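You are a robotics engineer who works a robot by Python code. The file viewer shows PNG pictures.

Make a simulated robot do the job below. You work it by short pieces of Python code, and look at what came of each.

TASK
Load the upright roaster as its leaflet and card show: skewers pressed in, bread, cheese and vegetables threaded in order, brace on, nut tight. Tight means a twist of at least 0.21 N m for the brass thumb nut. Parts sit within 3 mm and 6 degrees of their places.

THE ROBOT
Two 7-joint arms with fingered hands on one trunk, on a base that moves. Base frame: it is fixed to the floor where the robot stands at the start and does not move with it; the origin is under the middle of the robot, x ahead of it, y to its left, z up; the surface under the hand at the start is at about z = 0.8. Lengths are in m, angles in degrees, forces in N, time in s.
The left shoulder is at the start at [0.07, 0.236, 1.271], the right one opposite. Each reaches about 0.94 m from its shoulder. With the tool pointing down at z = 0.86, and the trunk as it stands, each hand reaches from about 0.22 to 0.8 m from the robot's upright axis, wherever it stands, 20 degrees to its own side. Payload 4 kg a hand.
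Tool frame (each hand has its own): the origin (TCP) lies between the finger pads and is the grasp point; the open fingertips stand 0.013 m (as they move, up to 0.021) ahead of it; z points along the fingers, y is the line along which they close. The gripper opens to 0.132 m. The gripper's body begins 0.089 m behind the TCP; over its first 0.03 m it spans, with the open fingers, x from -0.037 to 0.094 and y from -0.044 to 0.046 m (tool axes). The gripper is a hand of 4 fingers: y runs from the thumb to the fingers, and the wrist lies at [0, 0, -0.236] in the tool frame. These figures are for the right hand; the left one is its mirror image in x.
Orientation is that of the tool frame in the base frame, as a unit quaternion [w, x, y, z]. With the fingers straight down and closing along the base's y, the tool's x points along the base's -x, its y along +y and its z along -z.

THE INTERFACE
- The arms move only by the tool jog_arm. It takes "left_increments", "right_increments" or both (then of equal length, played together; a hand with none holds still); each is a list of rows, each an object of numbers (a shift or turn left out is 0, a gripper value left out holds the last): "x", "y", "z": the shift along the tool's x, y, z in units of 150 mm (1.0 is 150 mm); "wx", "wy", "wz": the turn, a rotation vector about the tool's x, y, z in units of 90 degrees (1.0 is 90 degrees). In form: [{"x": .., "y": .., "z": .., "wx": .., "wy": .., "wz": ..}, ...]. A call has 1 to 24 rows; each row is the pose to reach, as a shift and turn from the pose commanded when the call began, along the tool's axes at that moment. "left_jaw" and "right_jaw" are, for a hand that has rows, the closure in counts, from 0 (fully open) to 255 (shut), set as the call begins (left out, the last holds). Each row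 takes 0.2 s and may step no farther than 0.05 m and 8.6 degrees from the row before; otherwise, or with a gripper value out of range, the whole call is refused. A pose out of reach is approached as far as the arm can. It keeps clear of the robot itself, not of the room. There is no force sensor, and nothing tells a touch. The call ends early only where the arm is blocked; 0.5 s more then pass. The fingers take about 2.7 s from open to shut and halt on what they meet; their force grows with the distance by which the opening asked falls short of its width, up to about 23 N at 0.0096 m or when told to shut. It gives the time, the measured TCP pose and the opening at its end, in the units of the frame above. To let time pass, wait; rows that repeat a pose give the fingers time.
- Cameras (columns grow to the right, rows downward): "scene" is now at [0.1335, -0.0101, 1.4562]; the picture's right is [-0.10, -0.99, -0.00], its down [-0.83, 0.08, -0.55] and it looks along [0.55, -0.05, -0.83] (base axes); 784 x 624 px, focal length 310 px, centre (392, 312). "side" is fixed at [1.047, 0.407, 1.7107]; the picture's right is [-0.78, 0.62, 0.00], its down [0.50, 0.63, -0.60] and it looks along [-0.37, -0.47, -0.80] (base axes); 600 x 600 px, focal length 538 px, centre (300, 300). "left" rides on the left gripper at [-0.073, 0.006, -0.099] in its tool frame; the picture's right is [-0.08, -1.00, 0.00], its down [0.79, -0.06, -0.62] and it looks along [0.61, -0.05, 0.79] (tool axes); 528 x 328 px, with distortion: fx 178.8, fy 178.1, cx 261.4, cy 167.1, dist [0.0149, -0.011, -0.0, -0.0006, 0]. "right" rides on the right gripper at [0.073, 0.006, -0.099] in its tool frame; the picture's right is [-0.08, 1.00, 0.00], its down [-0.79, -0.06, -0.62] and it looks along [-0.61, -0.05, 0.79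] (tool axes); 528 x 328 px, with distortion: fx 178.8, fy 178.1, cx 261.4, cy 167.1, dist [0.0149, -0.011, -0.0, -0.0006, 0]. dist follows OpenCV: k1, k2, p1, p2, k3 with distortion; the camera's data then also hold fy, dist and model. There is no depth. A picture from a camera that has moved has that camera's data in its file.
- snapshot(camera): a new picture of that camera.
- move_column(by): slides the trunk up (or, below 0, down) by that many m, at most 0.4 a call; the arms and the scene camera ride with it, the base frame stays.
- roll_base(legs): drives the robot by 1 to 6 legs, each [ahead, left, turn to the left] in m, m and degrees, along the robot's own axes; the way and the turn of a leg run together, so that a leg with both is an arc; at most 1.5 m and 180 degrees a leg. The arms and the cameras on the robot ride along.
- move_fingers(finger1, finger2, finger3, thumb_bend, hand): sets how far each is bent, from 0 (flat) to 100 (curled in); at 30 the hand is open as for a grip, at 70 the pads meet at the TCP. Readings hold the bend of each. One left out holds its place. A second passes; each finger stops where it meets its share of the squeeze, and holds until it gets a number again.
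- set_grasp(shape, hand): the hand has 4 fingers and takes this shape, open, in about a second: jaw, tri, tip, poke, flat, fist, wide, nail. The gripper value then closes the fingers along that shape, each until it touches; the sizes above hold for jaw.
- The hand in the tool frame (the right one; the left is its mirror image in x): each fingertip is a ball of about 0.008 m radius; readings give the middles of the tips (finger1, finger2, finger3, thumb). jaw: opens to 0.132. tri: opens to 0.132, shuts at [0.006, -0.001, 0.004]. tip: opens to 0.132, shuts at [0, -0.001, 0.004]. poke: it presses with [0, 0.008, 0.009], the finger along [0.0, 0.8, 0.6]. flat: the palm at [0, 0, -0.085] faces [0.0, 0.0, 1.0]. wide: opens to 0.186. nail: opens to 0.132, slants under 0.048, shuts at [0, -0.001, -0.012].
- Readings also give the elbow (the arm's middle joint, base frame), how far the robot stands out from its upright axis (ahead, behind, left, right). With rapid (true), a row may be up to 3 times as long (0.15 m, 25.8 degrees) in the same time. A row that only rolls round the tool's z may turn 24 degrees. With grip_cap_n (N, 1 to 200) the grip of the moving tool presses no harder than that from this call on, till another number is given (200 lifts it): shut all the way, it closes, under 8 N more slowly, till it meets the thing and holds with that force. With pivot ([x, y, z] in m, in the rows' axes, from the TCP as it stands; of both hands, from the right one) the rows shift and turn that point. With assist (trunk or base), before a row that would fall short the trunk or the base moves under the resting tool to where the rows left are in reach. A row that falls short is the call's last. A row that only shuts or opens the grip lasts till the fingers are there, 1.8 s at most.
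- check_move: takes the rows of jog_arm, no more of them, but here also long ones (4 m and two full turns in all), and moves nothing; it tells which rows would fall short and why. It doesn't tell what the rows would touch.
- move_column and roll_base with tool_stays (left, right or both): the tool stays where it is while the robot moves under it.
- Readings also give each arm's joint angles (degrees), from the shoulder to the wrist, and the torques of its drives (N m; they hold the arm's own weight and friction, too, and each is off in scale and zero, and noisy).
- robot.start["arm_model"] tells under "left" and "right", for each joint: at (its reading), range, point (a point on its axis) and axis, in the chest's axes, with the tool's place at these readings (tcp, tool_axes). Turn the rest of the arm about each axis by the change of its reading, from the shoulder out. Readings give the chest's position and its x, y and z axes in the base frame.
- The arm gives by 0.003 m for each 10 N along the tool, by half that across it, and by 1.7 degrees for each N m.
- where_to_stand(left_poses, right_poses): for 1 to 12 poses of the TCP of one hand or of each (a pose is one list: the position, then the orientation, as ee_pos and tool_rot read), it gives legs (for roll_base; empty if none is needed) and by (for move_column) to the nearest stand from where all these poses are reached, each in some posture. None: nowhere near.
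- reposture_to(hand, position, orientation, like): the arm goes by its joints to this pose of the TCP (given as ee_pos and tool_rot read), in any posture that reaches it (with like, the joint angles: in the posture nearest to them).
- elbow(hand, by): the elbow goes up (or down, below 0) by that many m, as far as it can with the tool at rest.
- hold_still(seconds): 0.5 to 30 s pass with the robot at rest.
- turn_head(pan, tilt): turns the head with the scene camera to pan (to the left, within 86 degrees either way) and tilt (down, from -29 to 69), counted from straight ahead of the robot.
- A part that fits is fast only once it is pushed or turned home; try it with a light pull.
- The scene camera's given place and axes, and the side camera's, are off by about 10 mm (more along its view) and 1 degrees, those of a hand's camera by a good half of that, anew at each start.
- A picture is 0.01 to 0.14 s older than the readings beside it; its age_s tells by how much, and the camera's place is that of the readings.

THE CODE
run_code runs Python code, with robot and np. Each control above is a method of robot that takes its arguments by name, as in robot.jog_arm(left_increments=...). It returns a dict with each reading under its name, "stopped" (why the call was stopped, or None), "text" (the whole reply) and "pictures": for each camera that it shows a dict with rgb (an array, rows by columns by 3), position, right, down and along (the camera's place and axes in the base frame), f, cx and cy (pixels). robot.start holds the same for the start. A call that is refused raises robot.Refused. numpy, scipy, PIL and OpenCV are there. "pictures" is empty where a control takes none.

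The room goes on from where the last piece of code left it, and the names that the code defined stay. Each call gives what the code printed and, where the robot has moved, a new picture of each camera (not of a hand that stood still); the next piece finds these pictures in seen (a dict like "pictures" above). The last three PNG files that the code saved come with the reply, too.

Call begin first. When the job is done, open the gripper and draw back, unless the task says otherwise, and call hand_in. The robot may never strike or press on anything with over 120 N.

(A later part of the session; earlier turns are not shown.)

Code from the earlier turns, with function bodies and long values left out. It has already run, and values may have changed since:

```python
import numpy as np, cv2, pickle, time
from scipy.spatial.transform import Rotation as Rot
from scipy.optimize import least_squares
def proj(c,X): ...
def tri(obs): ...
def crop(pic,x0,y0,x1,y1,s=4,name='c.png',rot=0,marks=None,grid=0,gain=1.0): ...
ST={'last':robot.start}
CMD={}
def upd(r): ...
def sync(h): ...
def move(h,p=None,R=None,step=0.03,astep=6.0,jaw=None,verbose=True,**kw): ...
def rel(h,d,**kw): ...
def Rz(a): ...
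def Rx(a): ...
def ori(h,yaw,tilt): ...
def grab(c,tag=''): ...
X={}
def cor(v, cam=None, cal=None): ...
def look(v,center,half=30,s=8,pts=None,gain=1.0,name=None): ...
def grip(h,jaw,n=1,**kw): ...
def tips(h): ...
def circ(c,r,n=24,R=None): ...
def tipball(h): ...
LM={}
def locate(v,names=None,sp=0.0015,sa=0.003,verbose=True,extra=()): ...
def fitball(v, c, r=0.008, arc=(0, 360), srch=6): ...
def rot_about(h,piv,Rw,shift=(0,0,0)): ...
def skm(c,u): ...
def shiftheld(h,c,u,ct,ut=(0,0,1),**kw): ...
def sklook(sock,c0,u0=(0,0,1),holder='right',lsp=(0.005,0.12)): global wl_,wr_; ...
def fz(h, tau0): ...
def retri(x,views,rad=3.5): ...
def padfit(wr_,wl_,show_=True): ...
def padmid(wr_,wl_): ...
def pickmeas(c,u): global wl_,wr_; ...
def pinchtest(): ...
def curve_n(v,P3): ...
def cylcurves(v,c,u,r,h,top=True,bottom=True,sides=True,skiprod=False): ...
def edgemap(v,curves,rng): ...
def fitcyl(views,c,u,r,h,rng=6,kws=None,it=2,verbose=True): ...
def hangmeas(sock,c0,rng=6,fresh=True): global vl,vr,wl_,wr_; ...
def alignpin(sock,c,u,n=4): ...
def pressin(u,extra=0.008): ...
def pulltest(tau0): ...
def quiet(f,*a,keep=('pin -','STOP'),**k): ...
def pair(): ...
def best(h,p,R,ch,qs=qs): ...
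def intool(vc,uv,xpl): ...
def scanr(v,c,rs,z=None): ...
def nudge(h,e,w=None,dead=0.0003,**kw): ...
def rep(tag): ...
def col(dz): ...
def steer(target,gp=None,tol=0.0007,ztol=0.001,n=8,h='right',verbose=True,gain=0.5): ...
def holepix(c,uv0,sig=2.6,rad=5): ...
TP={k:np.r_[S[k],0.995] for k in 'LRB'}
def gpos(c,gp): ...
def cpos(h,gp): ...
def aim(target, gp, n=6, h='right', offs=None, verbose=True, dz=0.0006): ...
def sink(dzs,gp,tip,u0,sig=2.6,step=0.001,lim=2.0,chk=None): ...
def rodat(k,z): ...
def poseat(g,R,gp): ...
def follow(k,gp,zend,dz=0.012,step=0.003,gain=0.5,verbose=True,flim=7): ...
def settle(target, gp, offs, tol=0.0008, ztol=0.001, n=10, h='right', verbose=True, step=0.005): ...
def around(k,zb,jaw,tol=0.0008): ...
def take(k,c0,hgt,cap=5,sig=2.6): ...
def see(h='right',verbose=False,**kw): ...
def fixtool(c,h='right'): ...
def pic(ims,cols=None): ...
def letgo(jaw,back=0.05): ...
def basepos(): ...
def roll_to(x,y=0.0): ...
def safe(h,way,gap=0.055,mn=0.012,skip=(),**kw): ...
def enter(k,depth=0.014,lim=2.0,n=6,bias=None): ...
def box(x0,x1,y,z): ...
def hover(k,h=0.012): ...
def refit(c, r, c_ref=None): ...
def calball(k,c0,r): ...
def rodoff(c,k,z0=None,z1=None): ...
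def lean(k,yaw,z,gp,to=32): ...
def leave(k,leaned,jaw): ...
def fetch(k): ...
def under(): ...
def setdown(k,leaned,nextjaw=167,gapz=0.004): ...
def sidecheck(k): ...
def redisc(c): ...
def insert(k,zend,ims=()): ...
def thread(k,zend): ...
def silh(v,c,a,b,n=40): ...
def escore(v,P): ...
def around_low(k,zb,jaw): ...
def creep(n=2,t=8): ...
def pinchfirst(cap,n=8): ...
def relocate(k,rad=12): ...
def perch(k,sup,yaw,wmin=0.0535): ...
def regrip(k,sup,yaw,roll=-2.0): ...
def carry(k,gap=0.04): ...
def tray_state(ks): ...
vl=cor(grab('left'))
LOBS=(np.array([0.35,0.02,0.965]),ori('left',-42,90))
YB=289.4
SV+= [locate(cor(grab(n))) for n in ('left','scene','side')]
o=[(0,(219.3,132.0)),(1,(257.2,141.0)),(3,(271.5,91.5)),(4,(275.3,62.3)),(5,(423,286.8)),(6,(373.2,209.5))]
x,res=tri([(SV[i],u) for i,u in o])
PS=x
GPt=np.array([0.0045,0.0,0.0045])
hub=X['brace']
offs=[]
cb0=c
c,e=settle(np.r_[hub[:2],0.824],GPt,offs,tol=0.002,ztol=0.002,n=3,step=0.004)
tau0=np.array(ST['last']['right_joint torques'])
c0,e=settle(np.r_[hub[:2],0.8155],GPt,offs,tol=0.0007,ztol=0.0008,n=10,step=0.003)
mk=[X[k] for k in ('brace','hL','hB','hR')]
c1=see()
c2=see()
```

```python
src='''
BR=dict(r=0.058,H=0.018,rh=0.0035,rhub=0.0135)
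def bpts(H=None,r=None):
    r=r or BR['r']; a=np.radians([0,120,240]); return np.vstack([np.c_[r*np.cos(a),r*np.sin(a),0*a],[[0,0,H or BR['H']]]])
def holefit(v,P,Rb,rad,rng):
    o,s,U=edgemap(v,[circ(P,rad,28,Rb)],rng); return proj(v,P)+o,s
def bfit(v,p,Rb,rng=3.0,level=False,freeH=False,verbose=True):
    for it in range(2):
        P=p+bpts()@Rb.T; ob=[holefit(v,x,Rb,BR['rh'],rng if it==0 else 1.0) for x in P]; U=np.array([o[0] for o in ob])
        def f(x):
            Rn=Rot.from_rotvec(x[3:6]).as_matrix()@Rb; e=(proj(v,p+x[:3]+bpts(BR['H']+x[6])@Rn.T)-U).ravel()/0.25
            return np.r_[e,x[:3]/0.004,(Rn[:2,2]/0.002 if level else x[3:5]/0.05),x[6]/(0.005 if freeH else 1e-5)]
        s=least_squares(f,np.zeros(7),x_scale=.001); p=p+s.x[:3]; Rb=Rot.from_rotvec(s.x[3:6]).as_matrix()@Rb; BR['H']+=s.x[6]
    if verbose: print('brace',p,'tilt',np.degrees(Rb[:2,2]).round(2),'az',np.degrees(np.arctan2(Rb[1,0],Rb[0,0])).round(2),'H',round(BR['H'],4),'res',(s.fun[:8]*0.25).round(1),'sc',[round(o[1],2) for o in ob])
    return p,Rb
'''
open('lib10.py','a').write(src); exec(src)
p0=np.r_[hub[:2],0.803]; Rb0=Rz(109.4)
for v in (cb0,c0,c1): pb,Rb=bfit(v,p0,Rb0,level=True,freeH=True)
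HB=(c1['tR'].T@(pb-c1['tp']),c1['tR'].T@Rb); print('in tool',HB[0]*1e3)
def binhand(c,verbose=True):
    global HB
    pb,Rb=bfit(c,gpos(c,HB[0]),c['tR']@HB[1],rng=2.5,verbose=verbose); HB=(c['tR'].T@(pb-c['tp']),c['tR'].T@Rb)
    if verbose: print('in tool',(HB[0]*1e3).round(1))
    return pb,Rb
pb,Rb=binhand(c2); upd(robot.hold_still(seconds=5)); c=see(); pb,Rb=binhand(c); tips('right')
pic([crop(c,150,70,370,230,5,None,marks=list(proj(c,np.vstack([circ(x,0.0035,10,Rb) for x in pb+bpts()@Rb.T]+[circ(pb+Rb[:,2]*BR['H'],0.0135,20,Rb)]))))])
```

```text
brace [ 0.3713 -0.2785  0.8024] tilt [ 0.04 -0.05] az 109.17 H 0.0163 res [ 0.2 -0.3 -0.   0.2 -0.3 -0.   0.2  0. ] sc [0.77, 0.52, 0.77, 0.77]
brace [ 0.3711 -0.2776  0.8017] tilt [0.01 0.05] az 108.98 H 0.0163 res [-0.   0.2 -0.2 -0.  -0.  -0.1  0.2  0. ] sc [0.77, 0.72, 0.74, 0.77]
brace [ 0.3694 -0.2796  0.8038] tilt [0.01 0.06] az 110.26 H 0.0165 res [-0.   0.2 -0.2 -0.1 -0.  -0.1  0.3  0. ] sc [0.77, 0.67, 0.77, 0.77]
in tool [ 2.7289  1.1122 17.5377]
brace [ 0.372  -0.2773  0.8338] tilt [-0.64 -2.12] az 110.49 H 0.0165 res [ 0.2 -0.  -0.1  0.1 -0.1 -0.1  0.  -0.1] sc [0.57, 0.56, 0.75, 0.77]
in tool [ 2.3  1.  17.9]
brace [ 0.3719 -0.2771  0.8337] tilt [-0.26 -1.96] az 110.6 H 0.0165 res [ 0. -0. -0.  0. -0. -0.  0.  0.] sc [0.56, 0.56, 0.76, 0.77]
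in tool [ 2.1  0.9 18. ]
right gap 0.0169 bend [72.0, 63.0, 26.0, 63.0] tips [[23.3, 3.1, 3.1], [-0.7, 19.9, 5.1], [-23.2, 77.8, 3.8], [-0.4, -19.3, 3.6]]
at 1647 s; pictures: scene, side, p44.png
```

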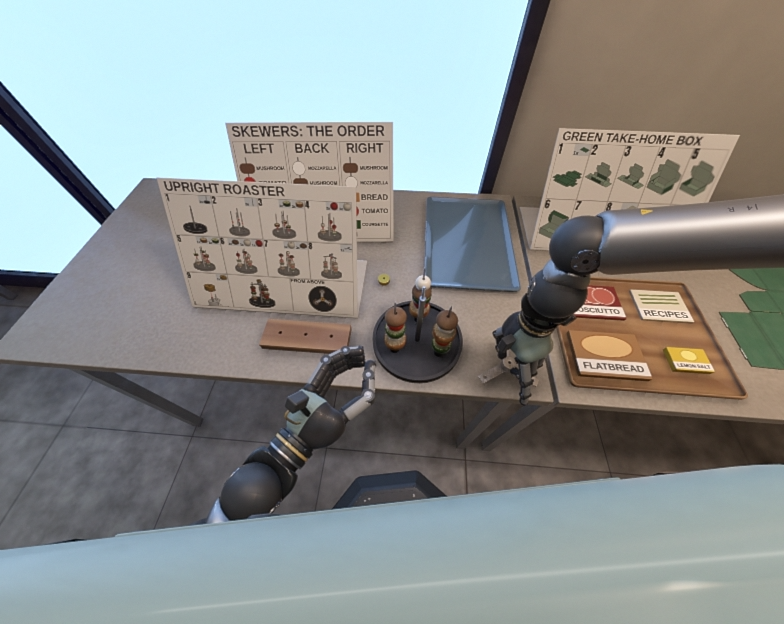

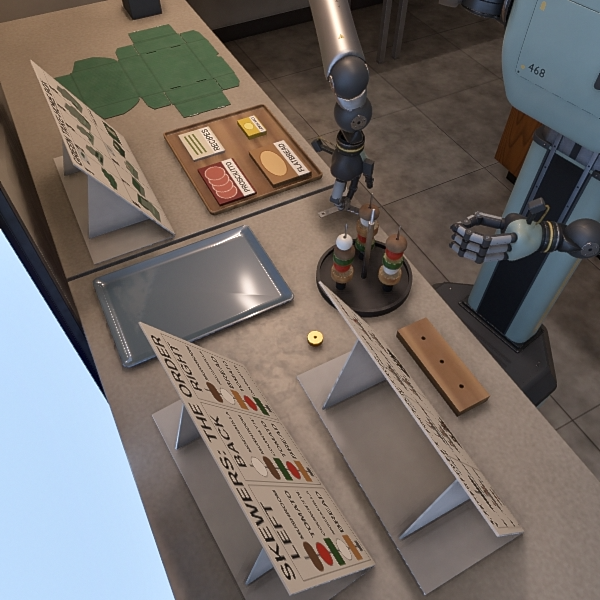

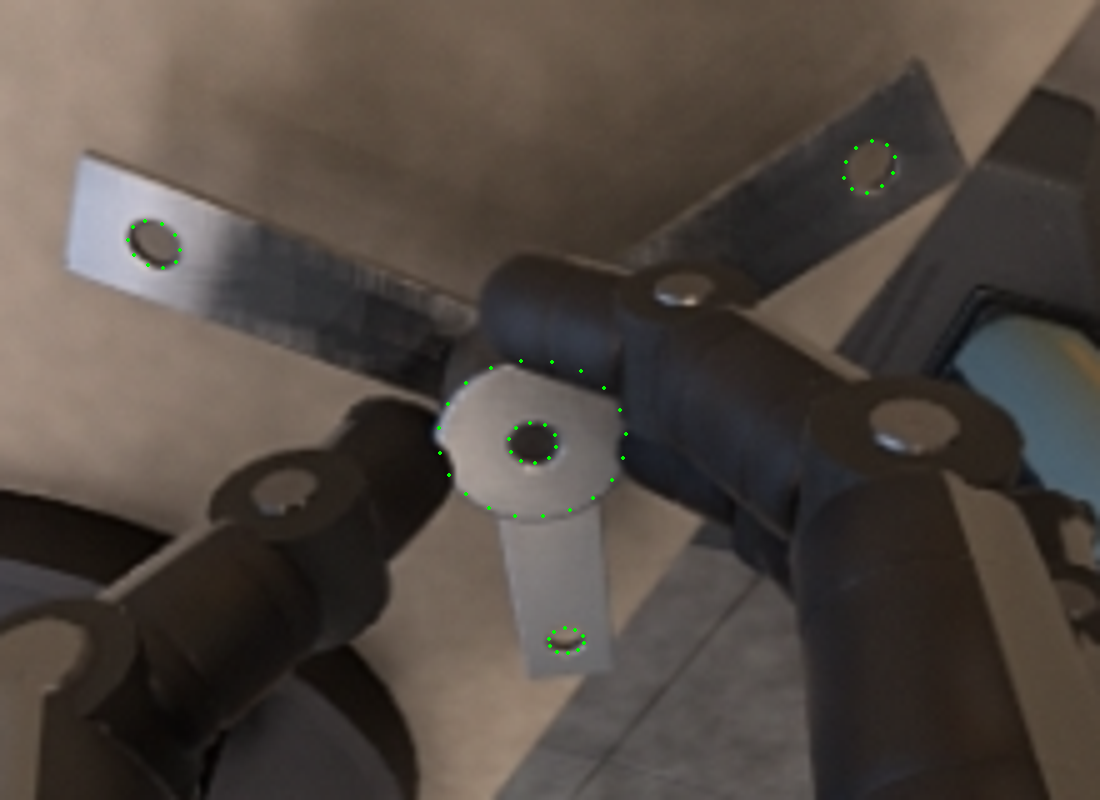

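```python
sync('right'); c=see(); z=gpos(c,HB[0])[2]; rel('right',[0,0,0.8075-z],step=0.006,verbose=False); rel('right',[0,0,-0.0045],step=0.0015,verbose=False)
grip('right',190,grip_cap_n=6); grip('right',190); tips('right')
c=see(); pb,Rb=bfit(c,gpos(c,HB[0]),Rz(110.5),rng=4,level=True)
# the holes steer the hand: the brace's place in the tool frame is measured directly
want=np.array([0.003,0.0003,0.0148]); log=[]; tau0=np.array(ST['last']['right_joint torques']); HB=(c['tR'].T@(pb-c['tp']),c['tR'].T@Rb)
for i in range(12):
    e=HB[0]-want; log.append((e*1e3).round(1).tolist()+[float(fz('right',tau0)[2])])
    if np.abs(e).max()<0.0008: break
    rel('right',c['tR']@np.clip(e*0.55,-0.003,0.003),step=0.002,verbose=False); c=see()
    pb,Rb=bfit(c,pb,Rb,rng=4,level=True,verbose=False); HB=(c['tR'].T@(pb-c['tp']),c['tR'].T@Rb)
print(log)
for i in range(3): grip('right',255,grip_cap_n=6)
tips('right'); binhand(see()); rel('right',[0,0,0.01],step=0.003,verbose=False); rel('right',[0,0,0.015],step=0.008,verbose=False); binhand(see())
upd(robot.hold_still(seconds=10)); c=see(); pb,Rb=binhand(c); tips('right')
pic([crop(c,150,70,370,230,4,None,marks=list(proj(c,np.vstack([circ(x,0.0035,10,Rb) for x in pb+bpts()@Rb.T]))))])
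```

```text
right gap 0.033 bend [60.0, 60.0, 3.0, 60.0] tips [[23.5, 25.3, 5.5], [0.2, 25.5, 5.5], [-23.1, 100.2, -10.7], [0.6, -27.3, 3.9]]
brace [ 0.371  -0.2774  0.8039] tilt [-0.01  0.05] az 110.49 H 0.0165 res [ 0.   0.2 -0.1 -0.   0.  -0.1  0.1 -0. ] sc [0.77, 0.74, 0.75, 0.77]
[[-0.2, 0.2, 2.3, -0.0], [-0.5, -0.6, 0.6, 0.8]]
right gap 0.0179 bend [72.0, 64.0, 14.0, 62.0] tips [[22.6, 4.3, 4.3], [-0.9, 18.9, 5.5], [-22.4, 89.5, -1.2], [0.0, -20.5, 3.1]]
brace [ 0.3704 -0.2777  0.8036] tilt [0.44 0.2 ] az 111.13 H 0.0165 res [ 0.1 -0.  -0.1  0.  -0.  -0.1  0.   0.1] sc [0.77, 0.69, 0.75, 0.77]
in tool [ 2.3  0.2 14.9]
brace [ 0.3711 -0.276   0.8294] tilt [ 0.4  -1.64] az 111.44 H 0.0165 res [ 0.2 -0.  -0.2 -0.  -0.  -0.3  0.1  0.4] sc [0.56, 0.51, 0.72, 0.77]
in tool [ 1.8  0.2 15.1]
brace [ 0.3712 -0.2759  0.829 ] tilt [ 1.57 -1.37] az 111.42 H 0.0165 res [ 0.  -0.  -0.2 -0.2  0.1 -0.3  0.1  0.5] sc [0.54, 0.47, 0.73, 0.77]
in tool [ 1.8 -0.  15. ]
right gap 0.0172 bend [72.0, 64.0, 19.0, 62.0] tips [[23.9, 3.0, 4.0], [-0.5, 17.9, 5.4], [-22.4, 82.9, 1.6], [0.0, -20.5, 3.1]]
at 1666 s; pictures: scene, right, side, p45.png
```

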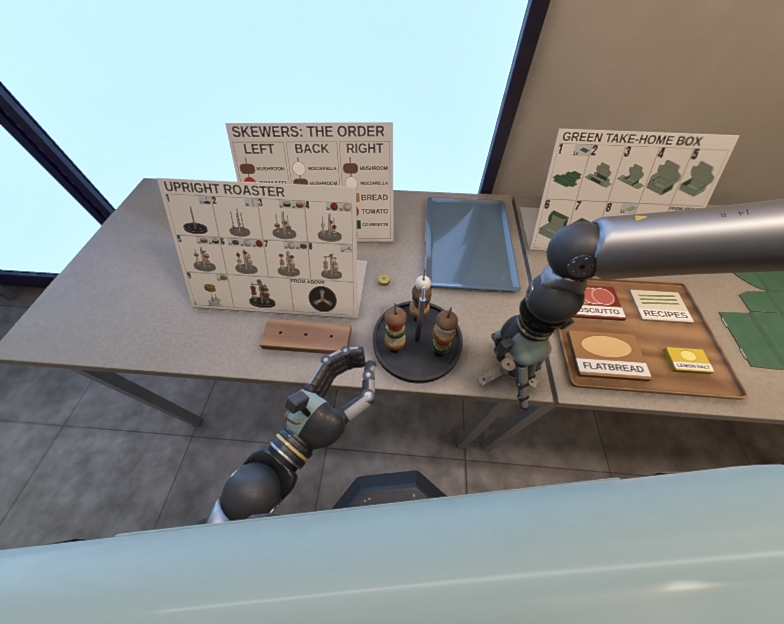

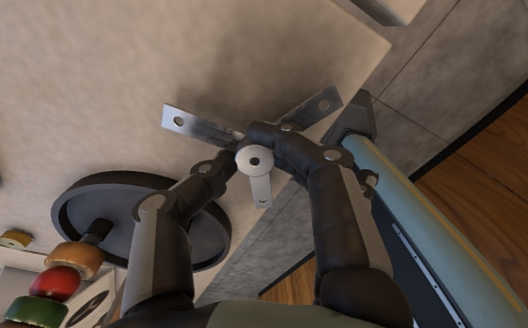

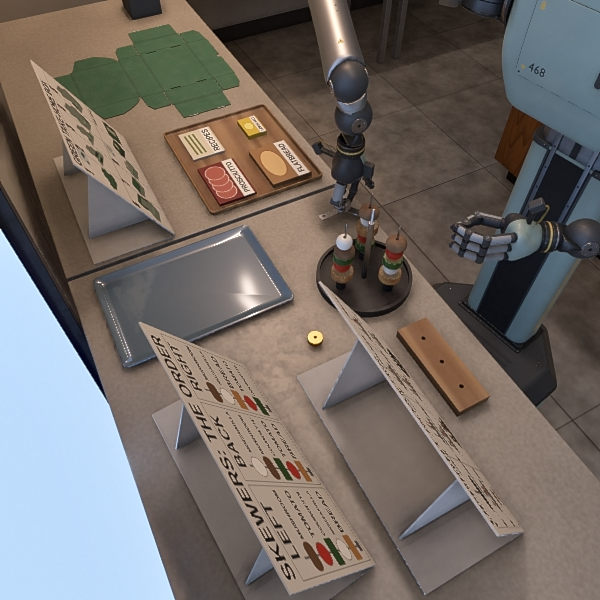

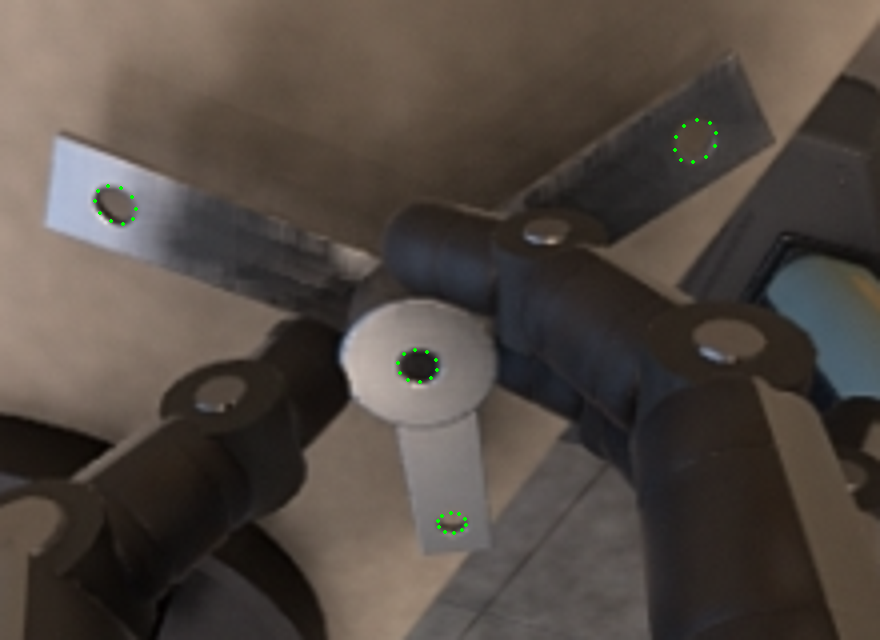

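```python
AZ=108.3
def bpose(p): R=Rz(AZ)@HB[1].T; return np.array(p)-R@HB[0],R
p=CMD['right'][0]
safe('right',[(np.r_[p[:2],1.05],None),bpose(np.r_[PS[:2],1.035])],gap=0.02,step=0.02)
c=see(); pb,Rb=binhand(c)
# take out the standing turn between command and measurement
DR=c['tR']@CMD['right'][1].T; print('turn offset',np.degrees(Rot.from_matrix(DR).as_rotvec()).round(2))
p_,R_=bpose(np.r_[PS[:2],1.016]); move('right',p_-(gpos(c,HB[0])-cpos('right',HB[0])),DR.T@R_,step=0.005,verbose=False)
def blook(half=(60,45,22,22)):
    c=see(); pb,Rb=binhand(c); print('hub - stud',((pb-PS)*1e3).round(1))
    VV=[c]+[locate(cor(grab(n)),verbose=False) for n in ('left','scene','side')]
    mk=np.vstack([pb+bpts()@Rb.T,circ(pb,0.0135,16,Rb),[PS,PS-[0,0,0.018],PS-[0,0,0.036]],[TP[k] for k in 'LRB']])
    return [look(v,pb,h_,400/(2*h_)*(2 if i<2 else 1),pts=mk,gain=1.3) for i,(v,h_) in enumerate(zip(VV,half))],VV
ims,VV=blook((90,55,22,22)); pic(ims[:2]); pic(ims[2:])
```

```text
brace [ 0.4675 -0.0976  1.0341] tilt [-0.12 -3.52] az 109.81 H 0.0165 res [ 0.1 -0.  -0.1  0.1 -0.1 -0.1  0.   0. ] sc [0.65, 0.53, 0.6, 0.77]
in tool [ 1.4 -0.1 15.7]
turn offset [0.09 0.04 0.29]
brace [ 0.4679 -0.1027  1.0153] tilt [-1.54 -0.93] az 108.35 H 0.0165 res [ 0.1 -0.   0.1  0.2 -0.1  0.1 -0.  -0.3] sc [0.54, 0.7, 0.58, 0.77]
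in tool [ 1.2  0.1 16.4]
hub - stud [-1.  -1.9  9. ]
at 1673 s; pictures: scene, right, left, side, p46.png, p47.png
```

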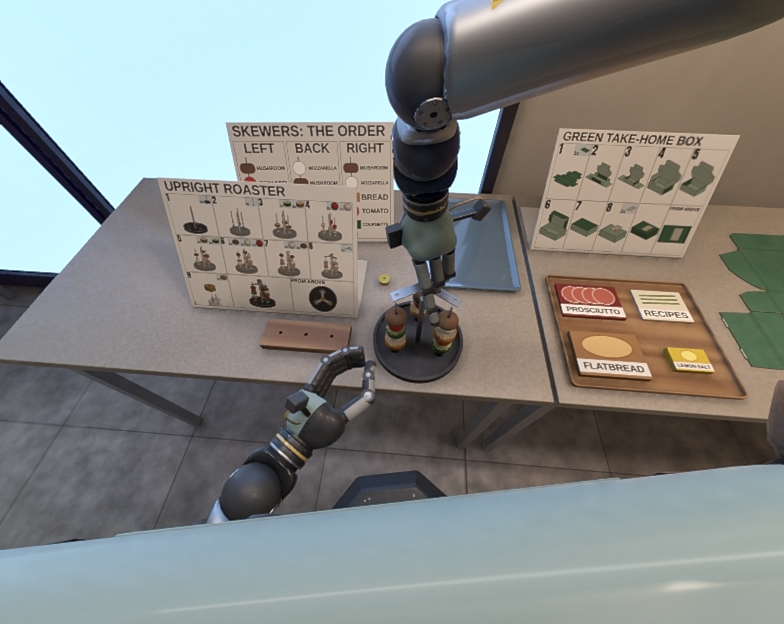

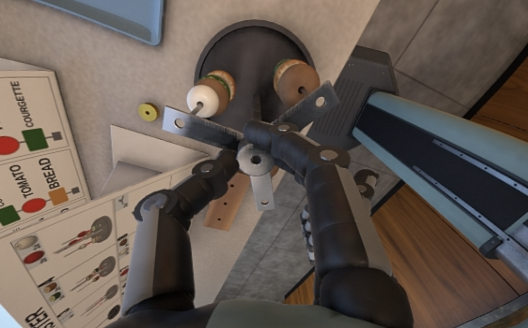

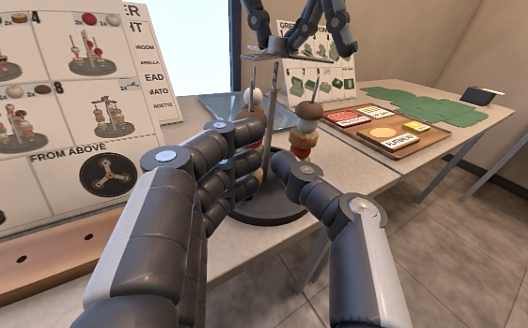

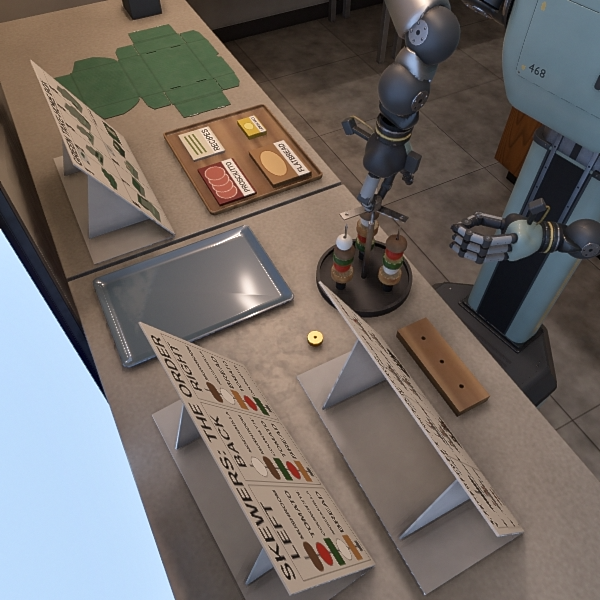

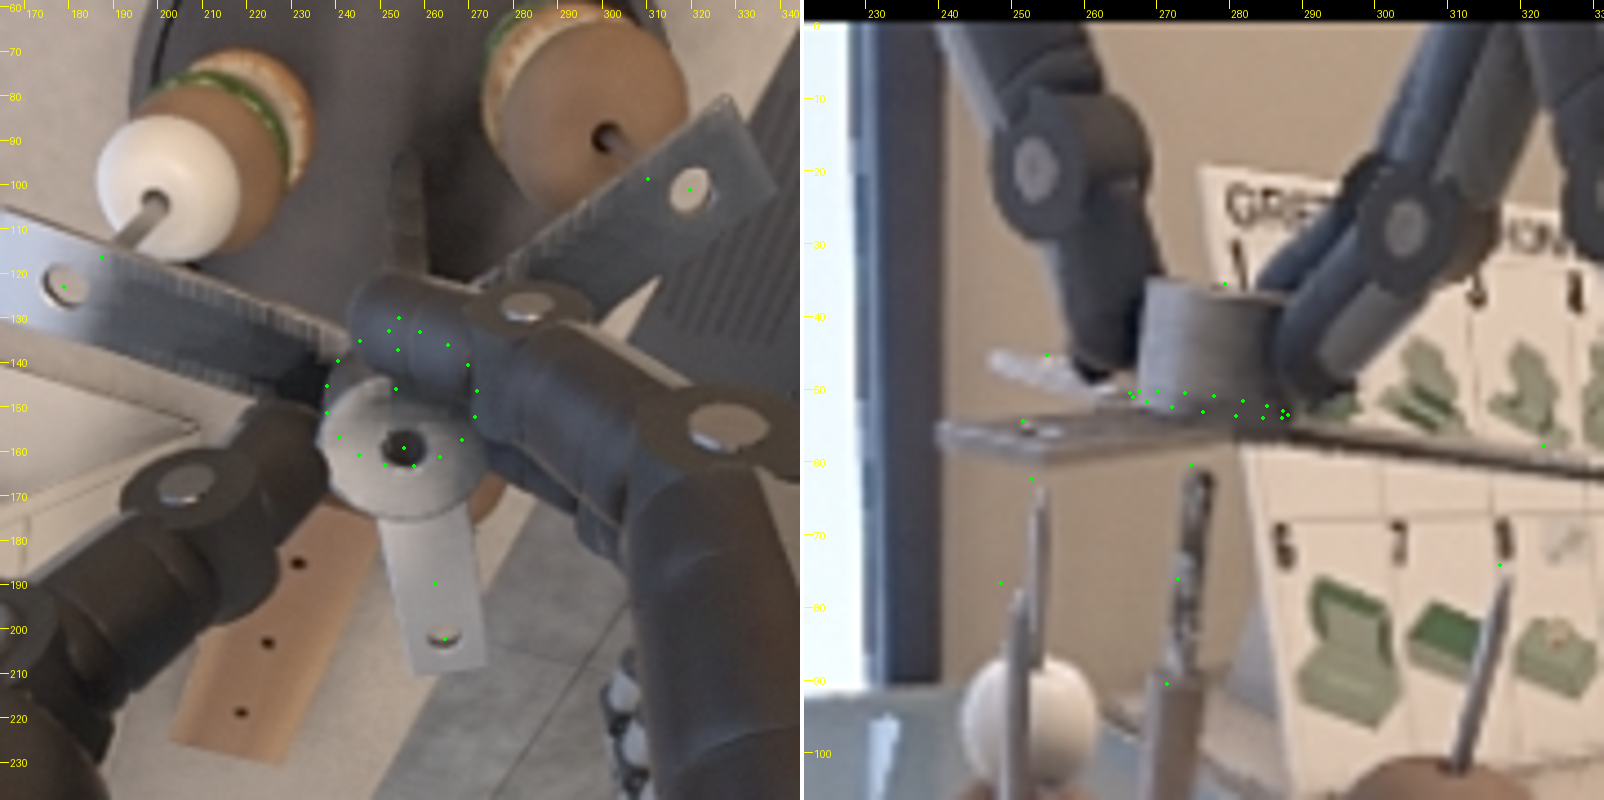

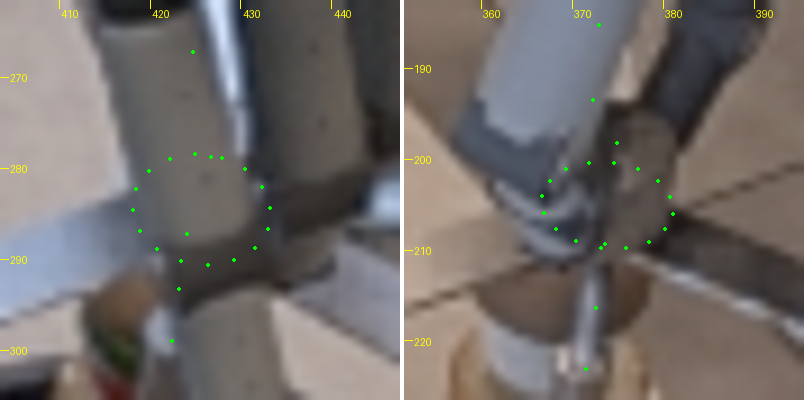

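```python
src='''
def bstep(target,offs,level=True,step=0.0015):
    R_=DR.T@Rz(AZ)@HB[1].T
    if not level: R_=CMD['right'][1]
    else: R_=Rot.from_rotvec(0.7*Rot.from_matrix(R_@CMD['right'][1].T).as_rotvec()).as_matrix()@CMD['right'][1]
    m=np.mean(offs[-5:],0); m[2]=ZB[0] if ZB else m[2]
    move('right',np.array(target)-m-R_@HB[0],R_,step=step,astep=2,verbose=False)
    c=see(); pb,Rb=binhand(c,False); offs.append(pb-cpos('right',HB[0])); F=fz('right',TAU[0])
    print('z cmd',round((target[2]-PS[2])*1e3,1),'hub-stud',((pb-PS)*1e3).round(1),'tilt',np.degrees(Rb[:2,2]).round(1),'az',round(np.degrees(np.arctan2(Rb[1,0],Rb[0,0])),1),'in hand',(HB[0]*1e3).round(1),'F',F)
    return c,pb,Rb,F
'''
open('lib10.py','a').write(src); exec(src)
ZB=[]; TAU=[np.array(ST['last']['right_joint torques'])]; c=see(); pb,Rb=binhand(c,False); offs=[pb-cpos('right',HB[0])]
for z in (0.008,0.0065,0.0055): c,pb,Rb,F=bstep(PS+[0,0,z],offs,step=0.003)
ZB=[np.mean(offs,0)[2]]; TAU=[np.array(ST['last']['right_joint torques'])]; h0=HB[0][2]
for z in (0.004,0.0025,0.001,-0.0005,-0.002):
    c,pb,Rb,F=bstep(PS+[0,0,z],offs,level=z>0.002)
    if F[2]>6 or h0-HB[0][2]>0.002 or np.abs(np.degrees(Rb[:2,2])).max()>4: break
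ims,VV=blook((90,55,22,22)); pic(ims[:2])
```

```text
z cmd 8.0 hub-stud [ 0.6 -0.4  7.5] tilt [-0.4  0. ] az 108.4 in hand [ 1.1  0.2 16.6] F [-0.8 -0.5  0.4]
z cmd 6.5 hub-stud [-0.2 -1.4  7.3] tilt [-0.2 -0. ] az 108.3 in hand [ 1.3  0.2 16.5] F [-0.1 -0.1  0.6]
z cmd 5.5 hub-stud [ 0.6 -1.   5.1] tilt [-0.6 -0.3] az 108.2 in hand [ 1.   0.2 16.5] F [-0.8 -1.   1.1]
z cmd 4.0 hub-stud [ 0.6 -1.7  3.8] tilt [ 1.5 -0.1] az 108.1 in hand [ 1.4  0.1 15.9] F [ 1.1 -0.6 -0.3]
z cmd 2.5 hub-stud [-0.1 -0.5  1.9] tilt [ 0.2 -0.1] az 108.0 in hand [ 1.   0.3 16.3] F [ 0.5  1.7 -1.5]
z cmd 1.0 hub-stud [ 0.2 -0.4  1.9] tilt [0.4 0.7] az 108.0 in hand [ 1.   0.3 16. ] F [-0.1 -0.2  0. ]
z cmd -0.5 hub-stud [ 0.2 -0.   0.3] tilt [0.2 1.4] az 108.1 in hand [ 1.4  0.4 15.8] F [-0.   0.6  0.2]
z cmd -2.0 hub-stud [ 0.6  0.3 -2.1] tilt [-0.1  0.2] az 108.1 in hand [ 1.1  0.5 15.8] F [ 0.3  0.3 -0.2]
brace [ 0.4695 -0.1006  1.0042] tilt [-0.25  0.37] az 107.99 H 0.0165 res [-0.1  0.   0.1  0.1 -0.   0.2 -0.1 -0.3] sc [0.54, 0.63, 0.59, 0.77]
in tool [ 1.2  0.4 15.9]
hub - stud [ 0.7  0.2 -2.1]
at 1677 s; pictures: scene, right, side, p48.png
```

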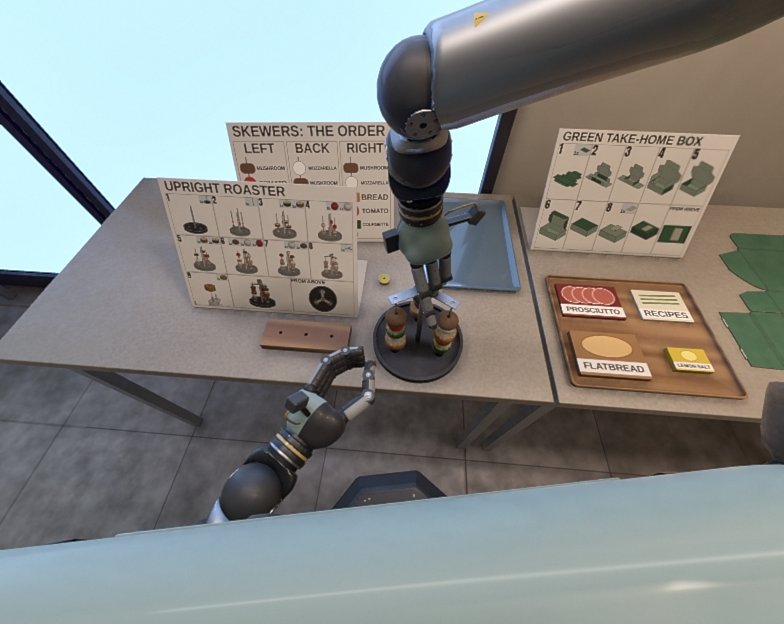

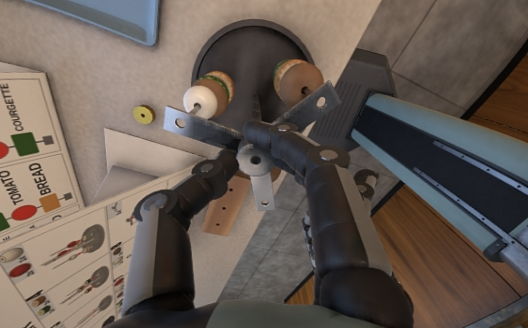

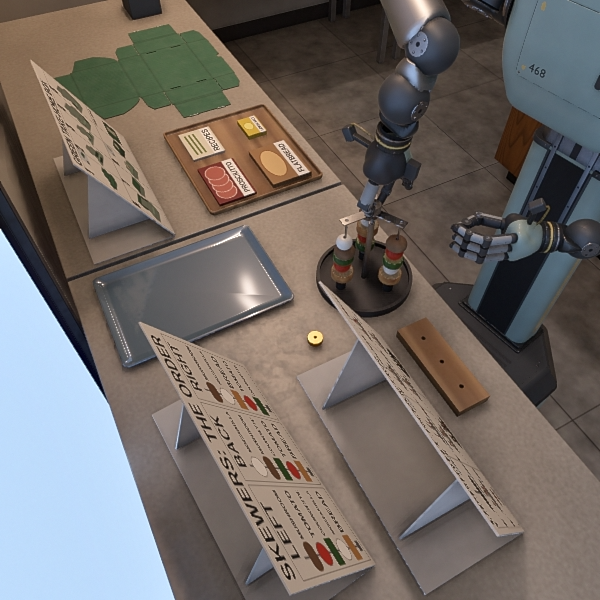

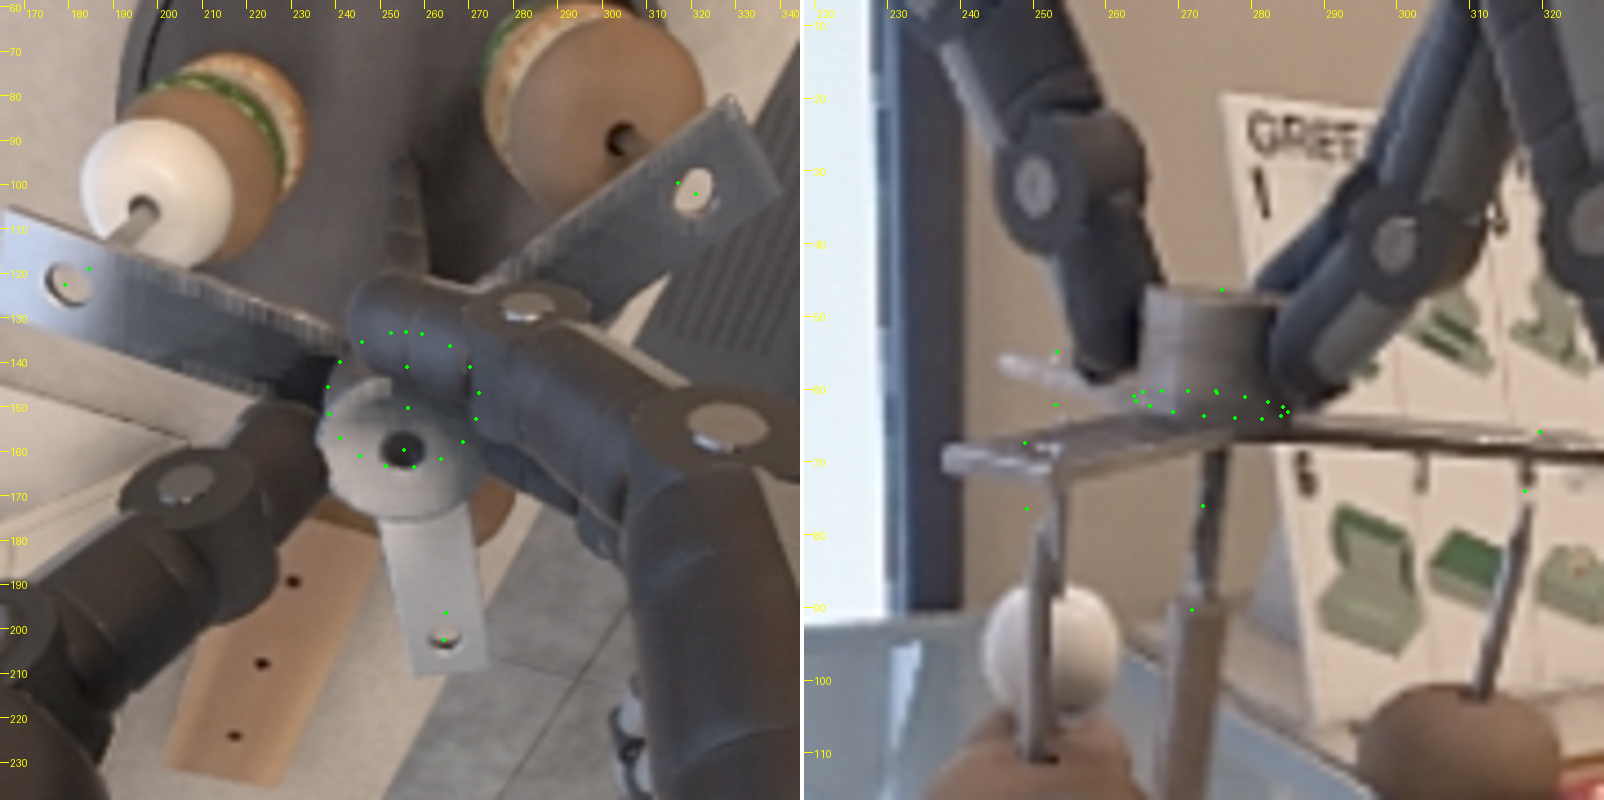

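```python
h0=HB[0][2]
for z in (-0.0045,-0.007,-0.009,-0.011,-0.013,-0.0155,-0.018):
    c,pb,Rb,F=bstep(PS+[0.0003,0.0001,z],offs,level=False)
    if F[2]>6 or h0-HB[0][2]>0.0025 or np.abs(np.degrees(Rb[:2,2])).max()>4: print('halt'); break
vl=cor(grab('left')); pic([look(c,pb,90,4,gain=1.3),look(vl,pb,55,6.5,gain=1.3)])
```

```text
z cmd -4.5 hub-stud [ 0.2  0.2 -3.8] tilt [-0.5  1.9] az 108.3 in hand [ 1.7  0.5 15.9] F [ 0.2  0.3 -0.5]
z cmd -7.0 hub-stud [ 0.5  0.1 -6.4] tilt [-0.2  4.3] az 108.3 in hand [ 2.   0.7 15.6] F [-0.3 -1.5  0.2]
halt
at 1679 s; pictures: scene, right, left, side, p49.png
```

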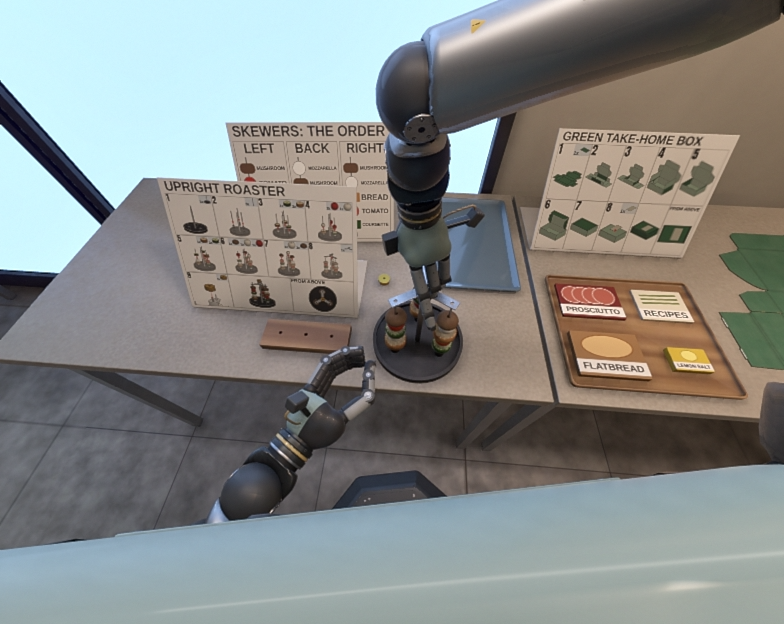

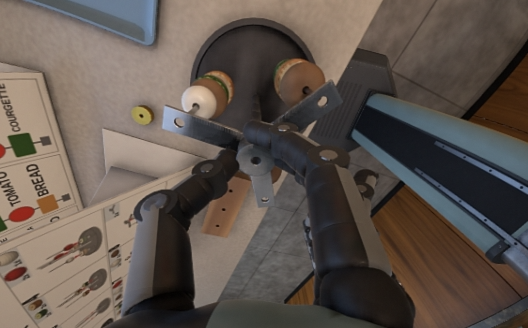

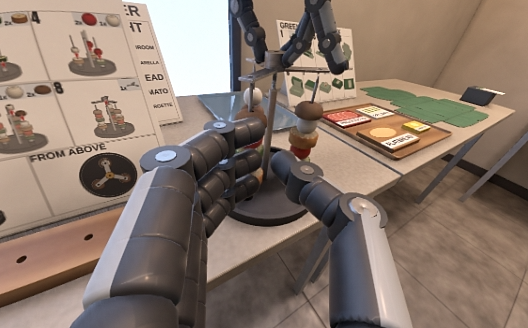

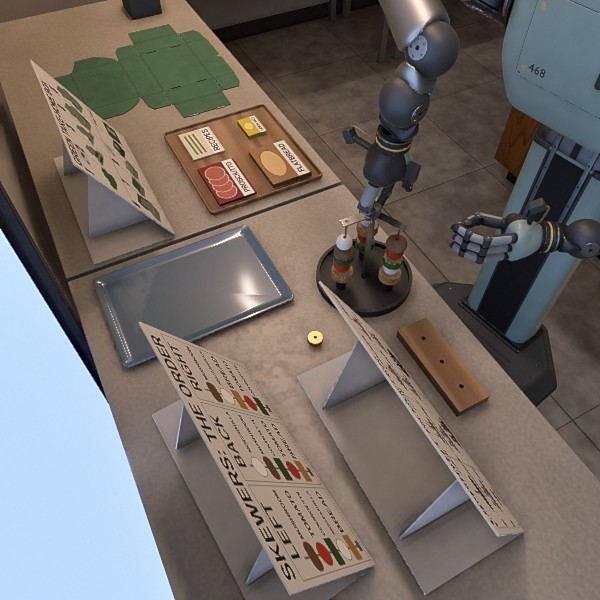

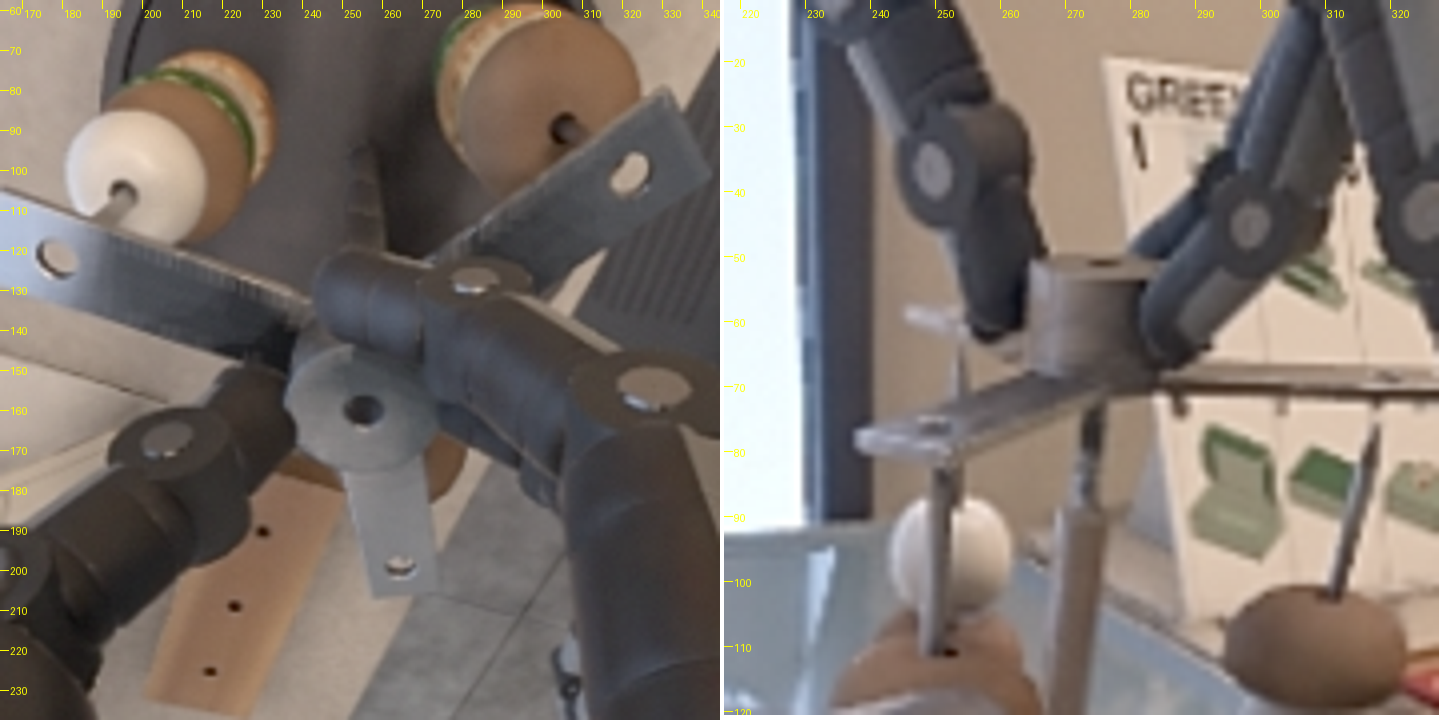

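```python
src='''
def bgo(z,offs,step=0.0015):
    gp=HB[0]+HB[1][:,2]*0.0115; m=np.mean(offs[-3:],0); m[2]=ZB[0]
    rel('right',PS+[0.0004,0.0001,z+0.0115]-m-cpos('right',gp),step=step,verbose=False)
    c=see(); pb,Rb=binhand(c,False); gp=HB[0]+HB[1][:,2]*0.0115; offs.append(gpos(c,gp)-cpos('right',gp)); F=fz('right',TAU[0])
    print('z cmd',round(z*1e3,1),'hub-stud',((pb-PS)*1e3).round(1),'tilt',np.degrees(Rb[:2,2]).round(1),'az',round(np.degrees(np.arctan2(Rb[1,0],Rb[0,0])),1),'in hand',(HB[0]*1e3).round(1),'F',F)
    return c,pb,Rb,F
'''
open('lib10.py','a').write(src); exec(src)
gp=HB[0]+HB[1][:,2]*0.0115; offs=[gpos(c,gp)-cpos('right',gp)]
for z in (-0.007,-0.0075,-0.0095,-0.0115,-0.0135,-0.016,-0.019):
    c,pb,Rb,F=bgo(z,offs)
    if F[2]>6 or h0-HB[0][2]>0.0025 or np.abs(np.degrees(Rb[:2,2])).max()>5.5: print('halt'); break
vl=cor(grab('left')); pic([look(c,pb,90,4,gain=1.3),look(vl,pb,55,6.5,gain=1.3)])
```

```text
z cmd -7.0 hub-stud [ 0.3 -0.1 -7. ] tilt [0.1 3.6] az 108.4 in hand [ 2.3  0.7 15.5] F [ 0.7  0.7 -2.3]
z cmd -7.5 hub-stud [ 0.6  0.  -8. ] tilt [-0.4  1.8] az 108.4 in hand [ 1.8  0.4 16.1] F [ 0.2 -0.2 -0.6]
z cmd -9.5 hub-stud [ 0.2 -0.7 -9.1] tilt [0.2 1.7] az 108.4 in hand [ 1.7  0.5 16. ] F [-0.9 -0.6 -0.1]
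z cmd -11.5 hub-stud [ -0.6  -0.2 -10.2] tilt [-0.1  2.4] az 108.6 in hand [ 1.8  0.5 16. ] F [-0.6 -1.5  0.5]
z cmd -13.5 hub-stud [  0.6   0.3 -12.9] tilt [-0.   1.5] az 108.5 in hand [ 1.7  0.4 16. ] F [-0.6  0.2  0. ]
z cmd -16.0 hub-stud [ -0.3   0.4 -15.8] tilt [0.6 0.7] az 108.8 in hand [ 1.3  0.3 15.6] F [ 1.2  1.3 -3.5]
z cmd -19.0 hub-stud [ -0.1  -0.1 -20. ] tilt [-1.3 -0.6] az 108.2 in hand [ 0.9  0.8 16.1] F [ 1.   0.7 -0.9]
at 1683 s; pictures: scene, right, left, side, p50.png
```

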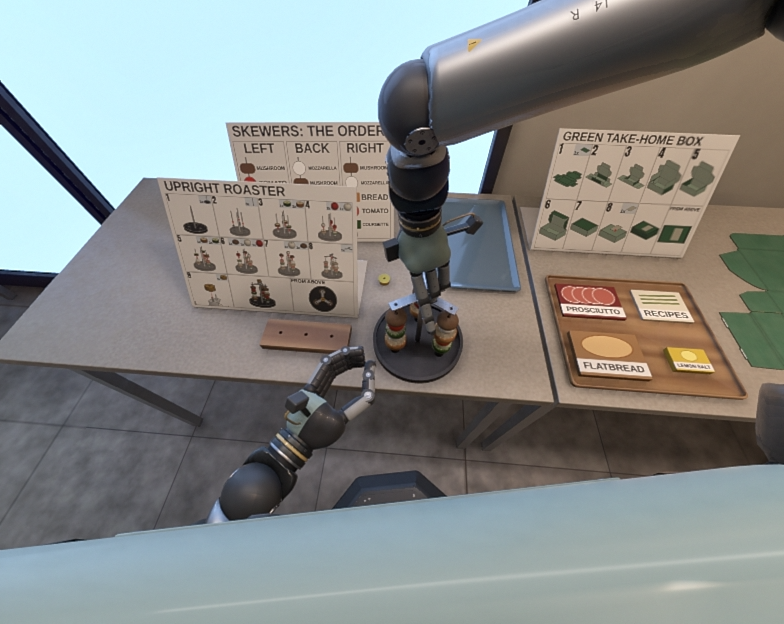

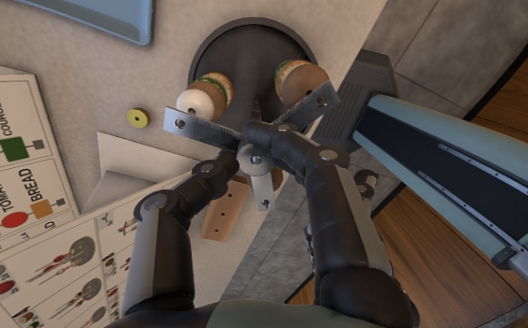

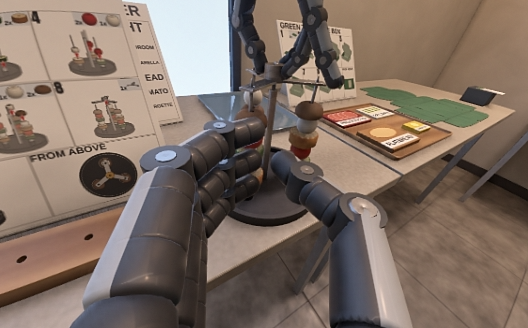

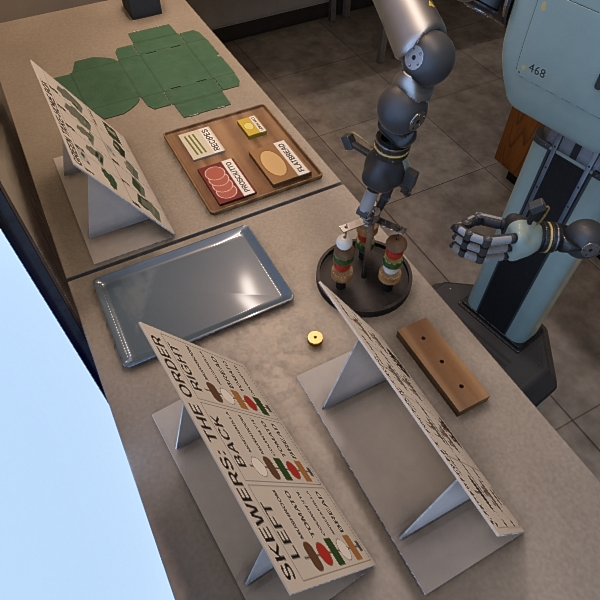

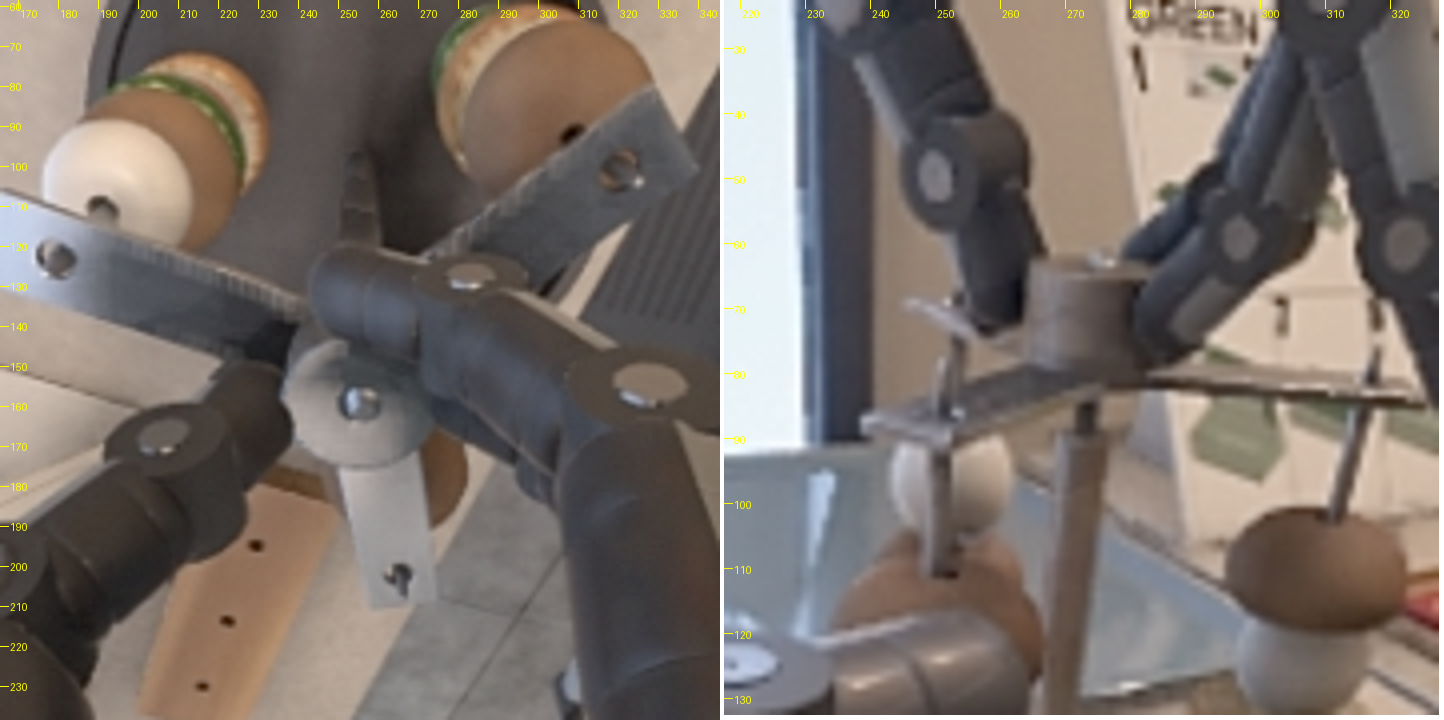

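```python
gp=HB[0]+HB[1][:,2]*0.0115; tau0=np.array(ST['last']['right_joint torques'])
for z in (-0.023,-0.026,-0.029,-0.031,-0.0325,-0.034,-0.0355,-0.037):
    m=np.mean(offs[-3:],0); m[2]=ZB[0]; rel('right',PS+[0.0004,0.0001,z+0.0115]-m-cpos('right',gp),step=0.0015,verbose=False)
    c=see(); offs.append(gpos(c,gp)-cpos('right',gp)); F=fz('right',tau0); print(z,((gpos(c,HB[0])-PS)*1e3).round(1),F)
    if F[2]>3.5: break
va=cor(grab('left'))
grip('right',190,grip_cap_n=6); grip('right',190); tips('right')
rel('right',[0,0,0.06],step=0.01,verbose=False); c=see(verbose=True); vl=locate(cor(grab('left')),verbose=False)
pic([look(va,PS-[0,0,0.02],45,6,gain=1.3),look(vl,PS-[0,0,0.02],45,6,gain=1.3),look(c,PS-[0,0,0.02],67,4,gain=1.3)])
```

```text
-0.023 [  0.   -0.1 -21.9] [-2.9 -0.7  1.8]
-0.026 [  0.5   0.3 -25.2] [-2.9  0.3  1.3]
-0.029 [  0.3  -0.4 -29.2] [-0.1  0.3 -0.4]
-0.031 [  0.5   0.  -30.9] [-2.6  0.4  0.5]
-0.0325 [  0.5   0.  -31.6] [-1.9 -1.7  3.7]
right gap 0.0341 bend [60.0, 60.0, 6.0, 60.0] tips [[22.8, 25.1, 5.0], [0.3, 25.4, 6.4], [-22.8, 97.1, -6.9], [-0.4, -26.7, 4.3]]
locate right {'nut': 0.0, 'k0': 0.1, 'k1': 0.1, 'k2': 0.1} shift [ 0.4 -0.7 -0.2] [-0.06 -0.04 -0.02]
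at 1691 s; pictures: scene, right, side, p51.png
```

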